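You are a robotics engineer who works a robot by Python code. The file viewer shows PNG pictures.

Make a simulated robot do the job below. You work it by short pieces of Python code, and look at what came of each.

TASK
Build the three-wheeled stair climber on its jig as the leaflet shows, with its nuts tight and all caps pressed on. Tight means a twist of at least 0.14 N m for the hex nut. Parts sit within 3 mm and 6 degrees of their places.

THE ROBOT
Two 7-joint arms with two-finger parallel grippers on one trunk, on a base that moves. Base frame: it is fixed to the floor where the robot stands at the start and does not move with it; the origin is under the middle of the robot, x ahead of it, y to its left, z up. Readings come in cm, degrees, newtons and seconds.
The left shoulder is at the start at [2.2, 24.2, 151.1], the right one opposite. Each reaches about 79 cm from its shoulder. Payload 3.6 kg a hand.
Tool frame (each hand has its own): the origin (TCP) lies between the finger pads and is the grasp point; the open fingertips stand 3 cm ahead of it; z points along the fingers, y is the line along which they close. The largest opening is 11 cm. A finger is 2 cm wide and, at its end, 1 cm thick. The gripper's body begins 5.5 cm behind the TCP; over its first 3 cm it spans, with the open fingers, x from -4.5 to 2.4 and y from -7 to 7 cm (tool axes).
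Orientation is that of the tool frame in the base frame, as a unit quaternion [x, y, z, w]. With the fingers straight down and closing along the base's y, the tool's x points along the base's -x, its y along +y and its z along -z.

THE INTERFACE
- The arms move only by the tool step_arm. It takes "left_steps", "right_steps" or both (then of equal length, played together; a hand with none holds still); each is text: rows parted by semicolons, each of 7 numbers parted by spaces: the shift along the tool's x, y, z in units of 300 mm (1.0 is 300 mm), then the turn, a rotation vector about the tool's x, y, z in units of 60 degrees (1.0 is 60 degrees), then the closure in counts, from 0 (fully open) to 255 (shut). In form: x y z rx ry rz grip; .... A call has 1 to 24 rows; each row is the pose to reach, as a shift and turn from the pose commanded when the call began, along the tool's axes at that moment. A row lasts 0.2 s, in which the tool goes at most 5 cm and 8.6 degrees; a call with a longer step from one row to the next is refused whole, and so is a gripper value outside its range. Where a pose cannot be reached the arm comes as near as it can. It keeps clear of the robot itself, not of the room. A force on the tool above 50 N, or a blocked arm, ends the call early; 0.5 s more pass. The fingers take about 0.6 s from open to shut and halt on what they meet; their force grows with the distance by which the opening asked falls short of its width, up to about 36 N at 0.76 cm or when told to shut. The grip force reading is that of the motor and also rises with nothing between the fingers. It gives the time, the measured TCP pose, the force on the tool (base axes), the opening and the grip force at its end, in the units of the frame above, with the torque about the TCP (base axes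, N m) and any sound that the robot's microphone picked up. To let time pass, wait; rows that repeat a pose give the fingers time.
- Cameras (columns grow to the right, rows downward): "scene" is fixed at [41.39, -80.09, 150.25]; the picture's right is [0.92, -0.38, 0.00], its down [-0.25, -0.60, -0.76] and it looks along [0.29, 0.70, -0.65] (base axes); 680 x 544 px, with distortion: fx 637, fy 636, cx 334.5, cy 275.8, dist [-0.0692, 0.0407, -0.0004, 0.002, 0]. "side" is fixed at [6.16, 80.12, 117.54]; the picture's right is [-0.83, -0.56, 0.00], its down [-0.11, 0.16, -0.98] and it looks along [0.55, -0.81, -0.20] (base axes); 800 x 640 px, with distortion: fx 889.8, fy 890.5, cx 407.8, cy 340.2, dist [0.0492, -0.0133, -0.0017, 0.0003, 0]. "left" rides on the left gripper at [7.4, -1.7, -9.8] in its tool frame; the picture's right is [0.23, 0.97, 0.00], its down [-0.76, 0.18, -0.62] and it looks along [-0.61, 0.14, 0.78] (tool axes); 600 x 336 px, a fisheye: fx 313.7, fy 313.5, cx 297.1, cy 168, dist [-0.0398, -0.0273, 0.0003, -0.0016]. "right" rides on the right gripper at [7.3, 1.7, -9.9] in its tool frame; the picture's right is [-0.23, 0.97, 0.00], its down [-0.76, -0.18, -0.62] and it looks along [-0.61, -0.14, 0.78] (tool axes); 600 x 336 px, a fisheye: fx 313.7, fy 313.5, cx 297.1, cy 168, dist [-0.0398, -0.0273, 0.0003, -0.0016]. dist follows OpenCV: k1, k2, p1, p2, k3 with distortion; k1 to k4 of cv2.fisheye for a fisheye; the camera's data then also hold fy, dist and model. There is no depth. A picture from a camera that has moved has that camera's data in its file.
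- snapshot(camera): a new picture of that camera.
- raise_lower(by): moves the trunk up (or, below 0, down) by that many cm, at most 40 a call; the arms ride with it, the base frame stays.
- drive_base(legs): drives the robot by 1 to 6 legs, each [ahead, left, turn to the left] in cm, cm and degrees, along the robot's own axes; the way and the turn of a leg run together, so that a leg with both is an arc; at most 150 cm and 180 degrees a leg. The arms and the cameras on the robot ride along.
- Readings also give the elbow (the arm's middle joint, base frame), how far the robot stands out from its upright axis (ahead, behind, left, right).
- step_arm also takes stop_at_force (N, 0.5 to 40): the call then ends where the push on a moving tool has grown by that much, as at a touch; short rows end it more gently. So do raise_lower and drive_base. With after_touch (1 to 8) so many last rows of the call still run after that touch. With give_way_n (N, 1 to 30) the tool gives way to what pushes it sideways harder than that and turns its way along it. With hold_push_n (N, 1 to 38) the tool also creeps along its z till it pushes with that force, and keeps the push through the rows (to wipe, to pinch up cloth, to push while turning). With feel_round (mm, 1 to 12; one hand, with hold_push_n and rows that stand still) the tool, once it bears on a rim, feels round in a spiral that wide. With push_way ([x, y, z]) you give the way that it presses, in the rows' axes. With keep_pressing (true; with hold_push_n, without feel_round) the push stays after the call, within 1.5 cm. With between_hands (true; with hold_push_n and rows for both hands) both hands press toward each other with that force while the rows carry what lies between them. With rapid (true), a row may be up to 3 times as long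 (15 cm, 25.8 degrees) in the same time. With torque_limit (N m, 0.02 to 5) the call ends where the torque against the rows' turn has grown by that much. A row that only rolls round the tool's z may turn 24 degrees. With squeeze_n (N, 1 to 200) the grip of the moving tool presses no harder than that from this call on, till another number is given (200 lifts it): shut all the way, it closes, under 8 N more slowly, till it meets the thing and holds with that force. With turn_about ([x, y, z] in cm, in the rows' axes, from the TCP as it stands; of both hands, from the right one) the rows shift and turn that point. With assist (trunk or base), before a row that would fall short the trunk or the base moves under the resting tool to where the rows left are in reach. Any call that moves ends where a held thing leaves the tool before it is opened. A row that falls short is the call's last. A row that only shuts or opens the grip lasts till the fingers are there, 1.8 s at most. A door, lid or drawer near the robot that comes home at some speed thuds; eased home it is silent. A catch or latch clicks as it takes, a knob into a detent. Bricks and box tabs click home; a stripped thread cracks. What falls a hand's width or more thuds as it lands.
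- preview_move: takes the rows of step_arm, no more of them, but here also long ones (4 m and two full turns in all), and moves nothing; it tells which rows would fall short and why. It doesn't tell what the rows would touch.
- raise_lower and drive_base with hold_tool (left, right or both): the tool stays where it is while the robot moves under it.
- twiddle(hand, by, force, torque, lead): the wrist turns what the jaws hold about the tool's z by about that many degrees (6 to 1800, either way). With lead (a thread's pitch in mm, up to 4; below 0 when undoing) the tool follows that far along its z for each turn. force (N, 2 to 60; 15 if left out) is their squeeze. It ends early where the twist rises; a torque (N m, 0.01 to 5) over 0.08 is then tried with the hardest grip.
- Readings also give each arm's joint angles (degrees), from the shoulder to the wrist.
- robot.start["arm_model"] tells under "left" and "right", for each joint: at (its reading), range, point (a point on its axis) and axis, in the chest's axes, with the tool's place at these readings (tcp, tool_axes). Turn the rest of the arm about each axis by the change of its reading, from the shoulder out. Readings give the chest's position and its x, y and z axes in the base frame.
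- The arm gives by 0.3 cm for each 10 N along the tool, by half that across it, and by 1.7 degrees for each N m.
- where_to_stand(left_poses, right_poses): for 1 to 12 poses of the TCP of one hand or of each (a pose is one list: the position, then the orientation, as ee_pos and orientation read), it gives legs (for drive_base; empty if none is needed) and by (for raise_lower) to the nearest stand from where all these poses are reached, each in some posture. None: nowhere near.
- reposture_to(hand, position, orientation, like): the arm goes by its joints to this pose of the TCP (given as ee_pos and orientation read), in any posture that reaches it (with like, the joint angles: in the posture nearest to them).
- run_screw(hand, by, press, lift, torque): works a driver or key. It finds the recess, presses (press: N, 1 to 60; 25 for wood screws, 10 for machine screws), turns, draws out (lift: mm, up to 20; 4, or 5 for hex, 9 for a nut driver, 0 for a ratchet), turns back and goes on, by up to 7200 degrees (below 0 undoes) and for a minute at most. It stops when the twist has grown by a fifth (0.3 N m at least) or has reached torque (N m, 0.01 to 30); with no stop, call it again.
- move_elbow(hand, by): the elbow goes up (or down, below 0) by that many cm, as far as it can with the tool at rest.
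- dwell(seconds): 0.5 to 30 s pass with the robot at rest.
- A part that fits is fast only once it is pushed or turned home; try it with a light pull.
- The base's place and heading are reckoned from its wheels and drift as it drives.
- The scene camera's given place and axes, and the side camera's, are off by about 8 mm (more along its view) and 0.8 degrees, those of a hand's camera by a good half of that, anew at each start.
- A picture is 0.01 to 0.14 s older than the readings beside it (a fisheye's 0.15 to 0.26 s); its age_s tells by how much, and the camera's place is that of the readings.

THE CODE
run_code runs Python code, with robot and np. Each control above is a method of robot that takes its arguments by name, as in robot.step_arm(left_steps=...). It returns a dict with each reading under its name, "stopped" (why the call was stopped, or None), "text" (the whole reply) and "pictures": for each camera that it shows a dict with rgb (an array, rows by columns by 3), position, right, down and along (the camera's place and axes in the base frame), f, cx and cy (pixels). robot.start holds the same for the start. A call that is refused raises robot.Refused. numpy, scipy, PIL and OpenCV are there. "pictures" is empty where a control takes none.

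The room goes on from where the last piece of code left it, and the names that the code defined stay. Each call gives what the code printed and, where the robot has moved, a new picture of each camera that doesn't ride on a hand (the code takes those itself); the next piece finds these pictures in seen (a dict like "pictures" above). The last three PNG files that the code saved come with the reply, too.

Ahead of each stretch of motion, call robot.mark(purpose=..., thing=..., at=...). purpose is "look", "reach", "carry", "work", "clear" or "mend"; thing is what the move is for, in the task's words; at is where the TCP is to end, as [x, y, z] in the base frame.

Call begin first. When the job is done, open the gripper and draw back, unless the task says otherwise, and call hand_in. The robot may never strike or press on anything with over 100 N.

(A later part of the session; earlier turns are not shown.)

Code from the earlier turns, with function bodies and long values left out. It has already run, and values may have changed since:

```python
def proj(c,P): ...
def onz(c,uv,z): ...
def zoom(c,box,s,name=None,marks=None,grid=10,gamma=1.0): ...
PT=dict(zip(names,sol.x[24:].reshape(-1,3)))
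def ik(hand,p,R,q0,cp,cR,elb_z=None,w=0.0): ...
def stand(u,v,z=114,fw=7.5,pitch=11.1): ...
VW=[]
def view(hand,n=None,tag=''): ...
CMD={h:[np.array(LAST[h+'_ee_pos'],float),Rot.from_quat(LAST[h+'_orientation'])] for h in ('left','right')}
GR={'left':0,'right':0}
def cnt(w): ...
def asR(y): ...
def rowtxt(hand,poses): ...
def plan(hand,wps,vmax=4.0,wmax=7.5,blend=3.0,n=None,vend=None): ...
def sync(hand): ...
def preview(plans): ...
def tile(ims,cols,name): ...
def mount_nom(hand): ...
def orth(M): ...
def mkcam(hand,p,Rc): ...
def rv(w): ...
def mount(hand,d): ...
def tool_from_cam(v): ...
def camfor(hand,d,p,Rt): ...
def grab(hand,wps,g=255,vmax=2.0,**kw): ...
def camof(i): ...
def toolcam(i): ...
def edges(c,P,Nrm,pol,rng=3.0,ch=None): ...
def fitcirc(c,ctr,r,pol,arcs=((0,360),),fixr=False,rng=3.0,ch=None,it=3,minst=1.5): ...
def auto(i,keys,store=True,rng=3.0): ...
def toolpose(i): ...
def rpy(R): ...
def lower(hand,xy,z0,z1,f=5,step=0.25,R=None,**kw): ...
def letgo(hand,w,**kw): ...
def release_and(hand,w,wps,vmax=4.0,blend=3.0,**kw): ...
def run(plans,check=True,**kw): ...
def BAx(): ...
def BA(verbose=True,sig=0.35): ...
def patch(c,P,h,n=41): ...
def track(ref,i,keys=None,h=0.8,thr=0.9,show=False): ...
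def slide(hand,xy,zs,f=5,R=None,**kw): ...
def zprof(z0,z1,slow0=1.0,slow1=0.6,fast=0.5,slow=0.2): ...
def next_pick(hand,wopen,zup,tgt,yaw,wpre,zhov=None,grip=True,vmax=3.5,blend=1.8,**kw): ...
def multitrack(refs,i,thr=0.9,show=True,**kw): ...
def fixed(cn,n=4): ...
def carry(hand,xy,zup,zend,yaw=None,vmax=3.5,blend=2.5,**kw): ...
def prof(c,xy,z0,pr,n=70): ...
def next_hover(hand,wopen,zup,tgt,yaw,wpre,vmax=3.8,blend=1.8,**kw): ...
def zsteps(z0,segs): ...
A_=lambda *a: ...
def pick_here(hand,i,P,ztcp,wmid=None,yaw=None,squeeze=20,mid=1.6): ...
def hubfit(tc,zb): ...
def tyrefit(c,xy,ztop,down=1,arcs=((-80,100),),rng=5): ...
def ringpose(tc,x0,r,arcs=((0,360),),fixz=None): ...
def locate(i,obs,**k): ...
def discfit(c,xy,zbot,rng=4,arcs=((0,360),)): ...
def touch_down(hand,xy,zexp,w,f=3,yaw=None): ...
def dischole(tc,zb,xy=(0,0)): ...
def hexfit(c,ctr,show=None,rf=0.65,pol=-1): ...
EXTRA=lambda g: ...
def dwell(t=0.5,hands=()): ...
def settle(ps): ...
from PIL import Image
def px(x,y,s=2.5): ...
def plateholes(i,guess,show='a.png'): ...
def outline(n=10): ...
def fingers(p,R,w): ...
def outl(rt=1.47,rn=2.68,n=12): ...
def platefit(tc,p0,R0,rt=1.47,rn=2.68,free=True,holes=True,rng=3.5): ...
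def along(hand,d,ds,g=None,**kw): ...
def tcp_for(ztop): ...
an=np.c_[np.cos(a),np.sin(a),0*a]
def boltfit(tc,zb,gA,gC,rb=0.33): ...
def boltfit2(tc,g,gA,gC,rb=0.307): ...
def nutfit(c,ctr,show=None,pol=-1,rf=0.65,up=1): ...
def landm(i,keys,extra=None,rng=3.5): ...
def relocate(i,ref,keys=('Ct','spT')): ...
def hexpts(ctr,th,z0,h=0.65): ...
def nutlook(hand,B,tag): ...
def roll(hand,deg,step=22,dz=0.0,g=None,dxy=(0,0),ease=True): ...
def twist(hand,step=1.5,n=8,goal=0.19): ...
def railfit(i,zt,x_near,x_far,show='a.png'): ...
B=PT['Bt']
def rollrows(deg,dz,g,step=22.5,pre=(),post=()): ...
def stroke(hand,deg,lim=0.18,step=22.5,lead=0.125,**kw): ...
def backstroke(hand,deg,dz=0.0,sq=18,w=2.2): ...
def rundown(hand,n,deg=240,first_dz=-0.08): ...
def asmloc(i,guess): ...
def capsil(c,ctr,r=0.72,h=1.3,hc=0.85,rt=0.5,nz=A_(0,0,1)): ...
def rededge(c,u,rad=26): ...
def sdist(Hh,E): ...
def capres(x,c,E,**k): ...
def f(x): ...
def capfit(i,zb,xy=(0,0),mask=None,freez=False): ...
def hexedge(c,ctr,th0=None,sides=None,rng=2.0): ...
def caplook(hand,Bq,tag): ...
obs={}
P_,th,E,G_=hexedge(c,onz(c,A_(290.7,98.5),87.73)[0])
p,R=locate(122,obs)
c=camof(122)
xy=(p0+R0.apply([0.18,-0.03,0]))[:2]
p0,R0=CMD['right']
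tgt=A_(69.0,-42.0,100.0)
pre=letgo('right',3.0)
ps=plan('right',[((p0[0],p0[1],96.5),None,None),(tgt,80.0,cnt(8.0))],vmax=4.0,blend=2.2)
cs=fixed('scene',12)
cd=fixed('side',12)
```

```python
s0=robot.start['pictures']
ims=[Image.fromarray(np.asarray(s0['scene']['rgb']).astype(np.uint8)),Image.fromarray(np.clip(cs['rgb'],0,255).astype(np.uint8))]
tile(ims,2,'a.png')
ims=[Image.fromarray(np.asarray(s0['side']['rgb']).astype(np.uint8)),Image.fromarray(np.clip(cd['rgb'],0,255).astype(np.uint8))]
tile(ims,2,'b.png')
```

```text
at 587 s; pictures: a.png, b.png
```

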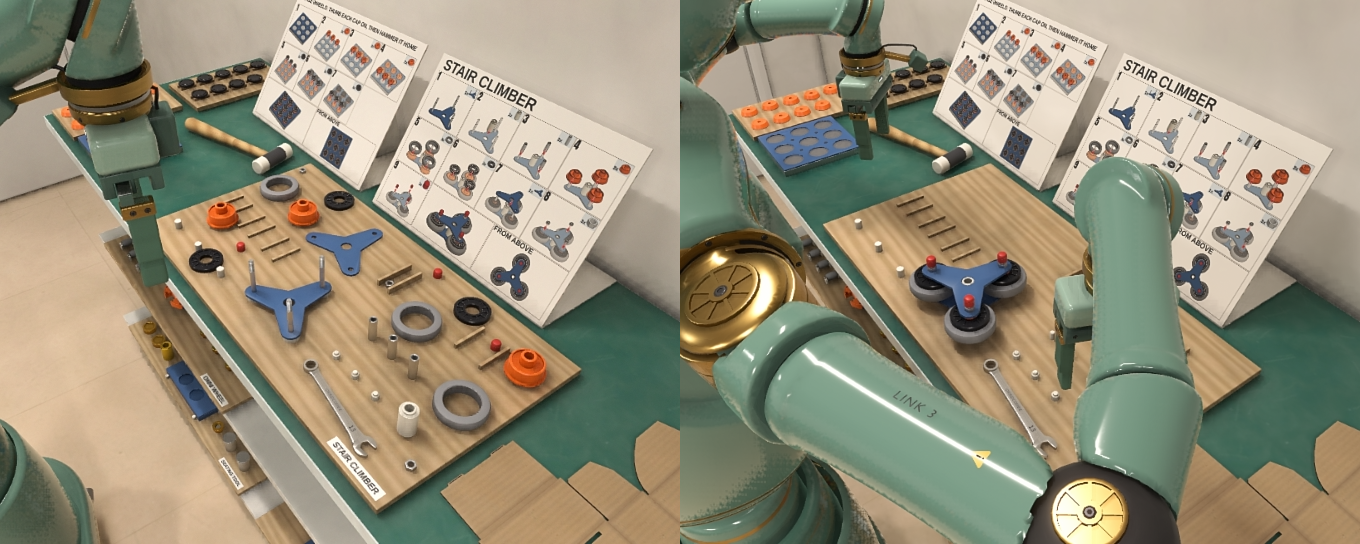

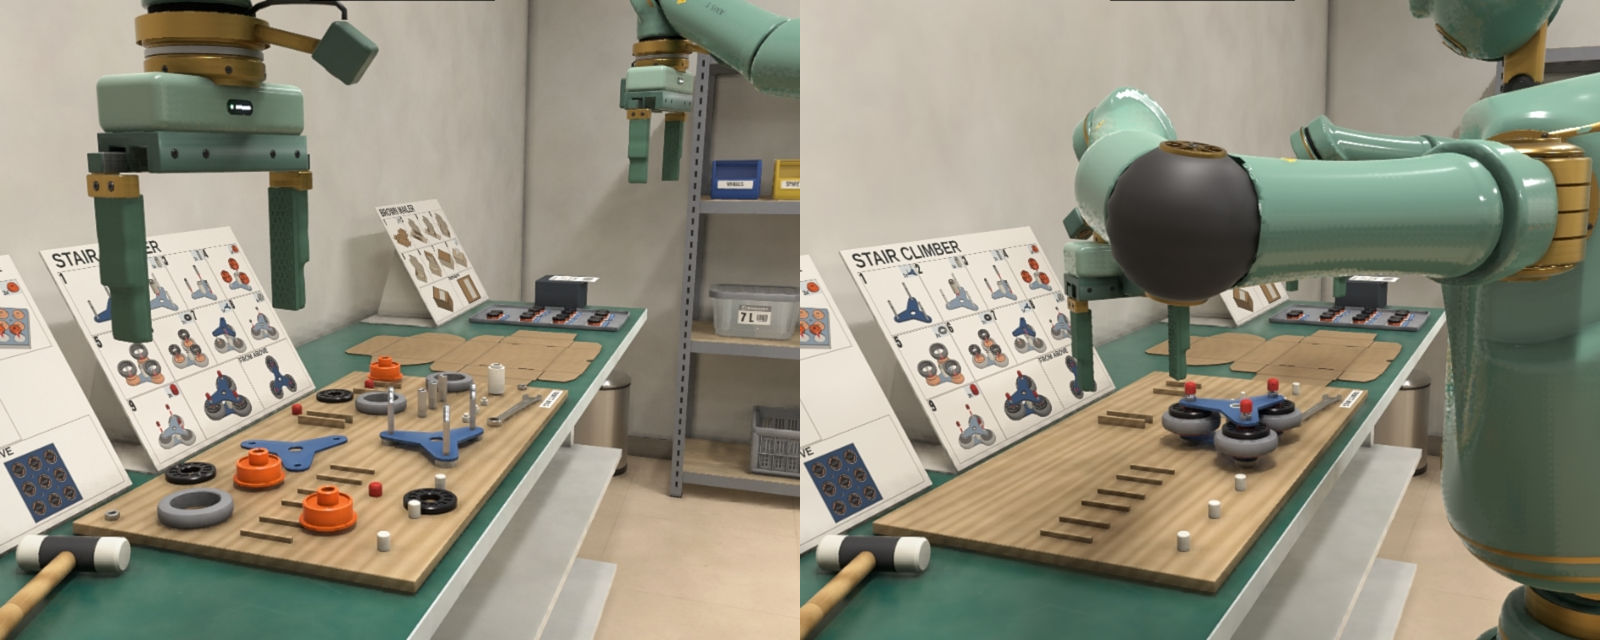

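Request:
hand_in()

```text
Handed in.
```

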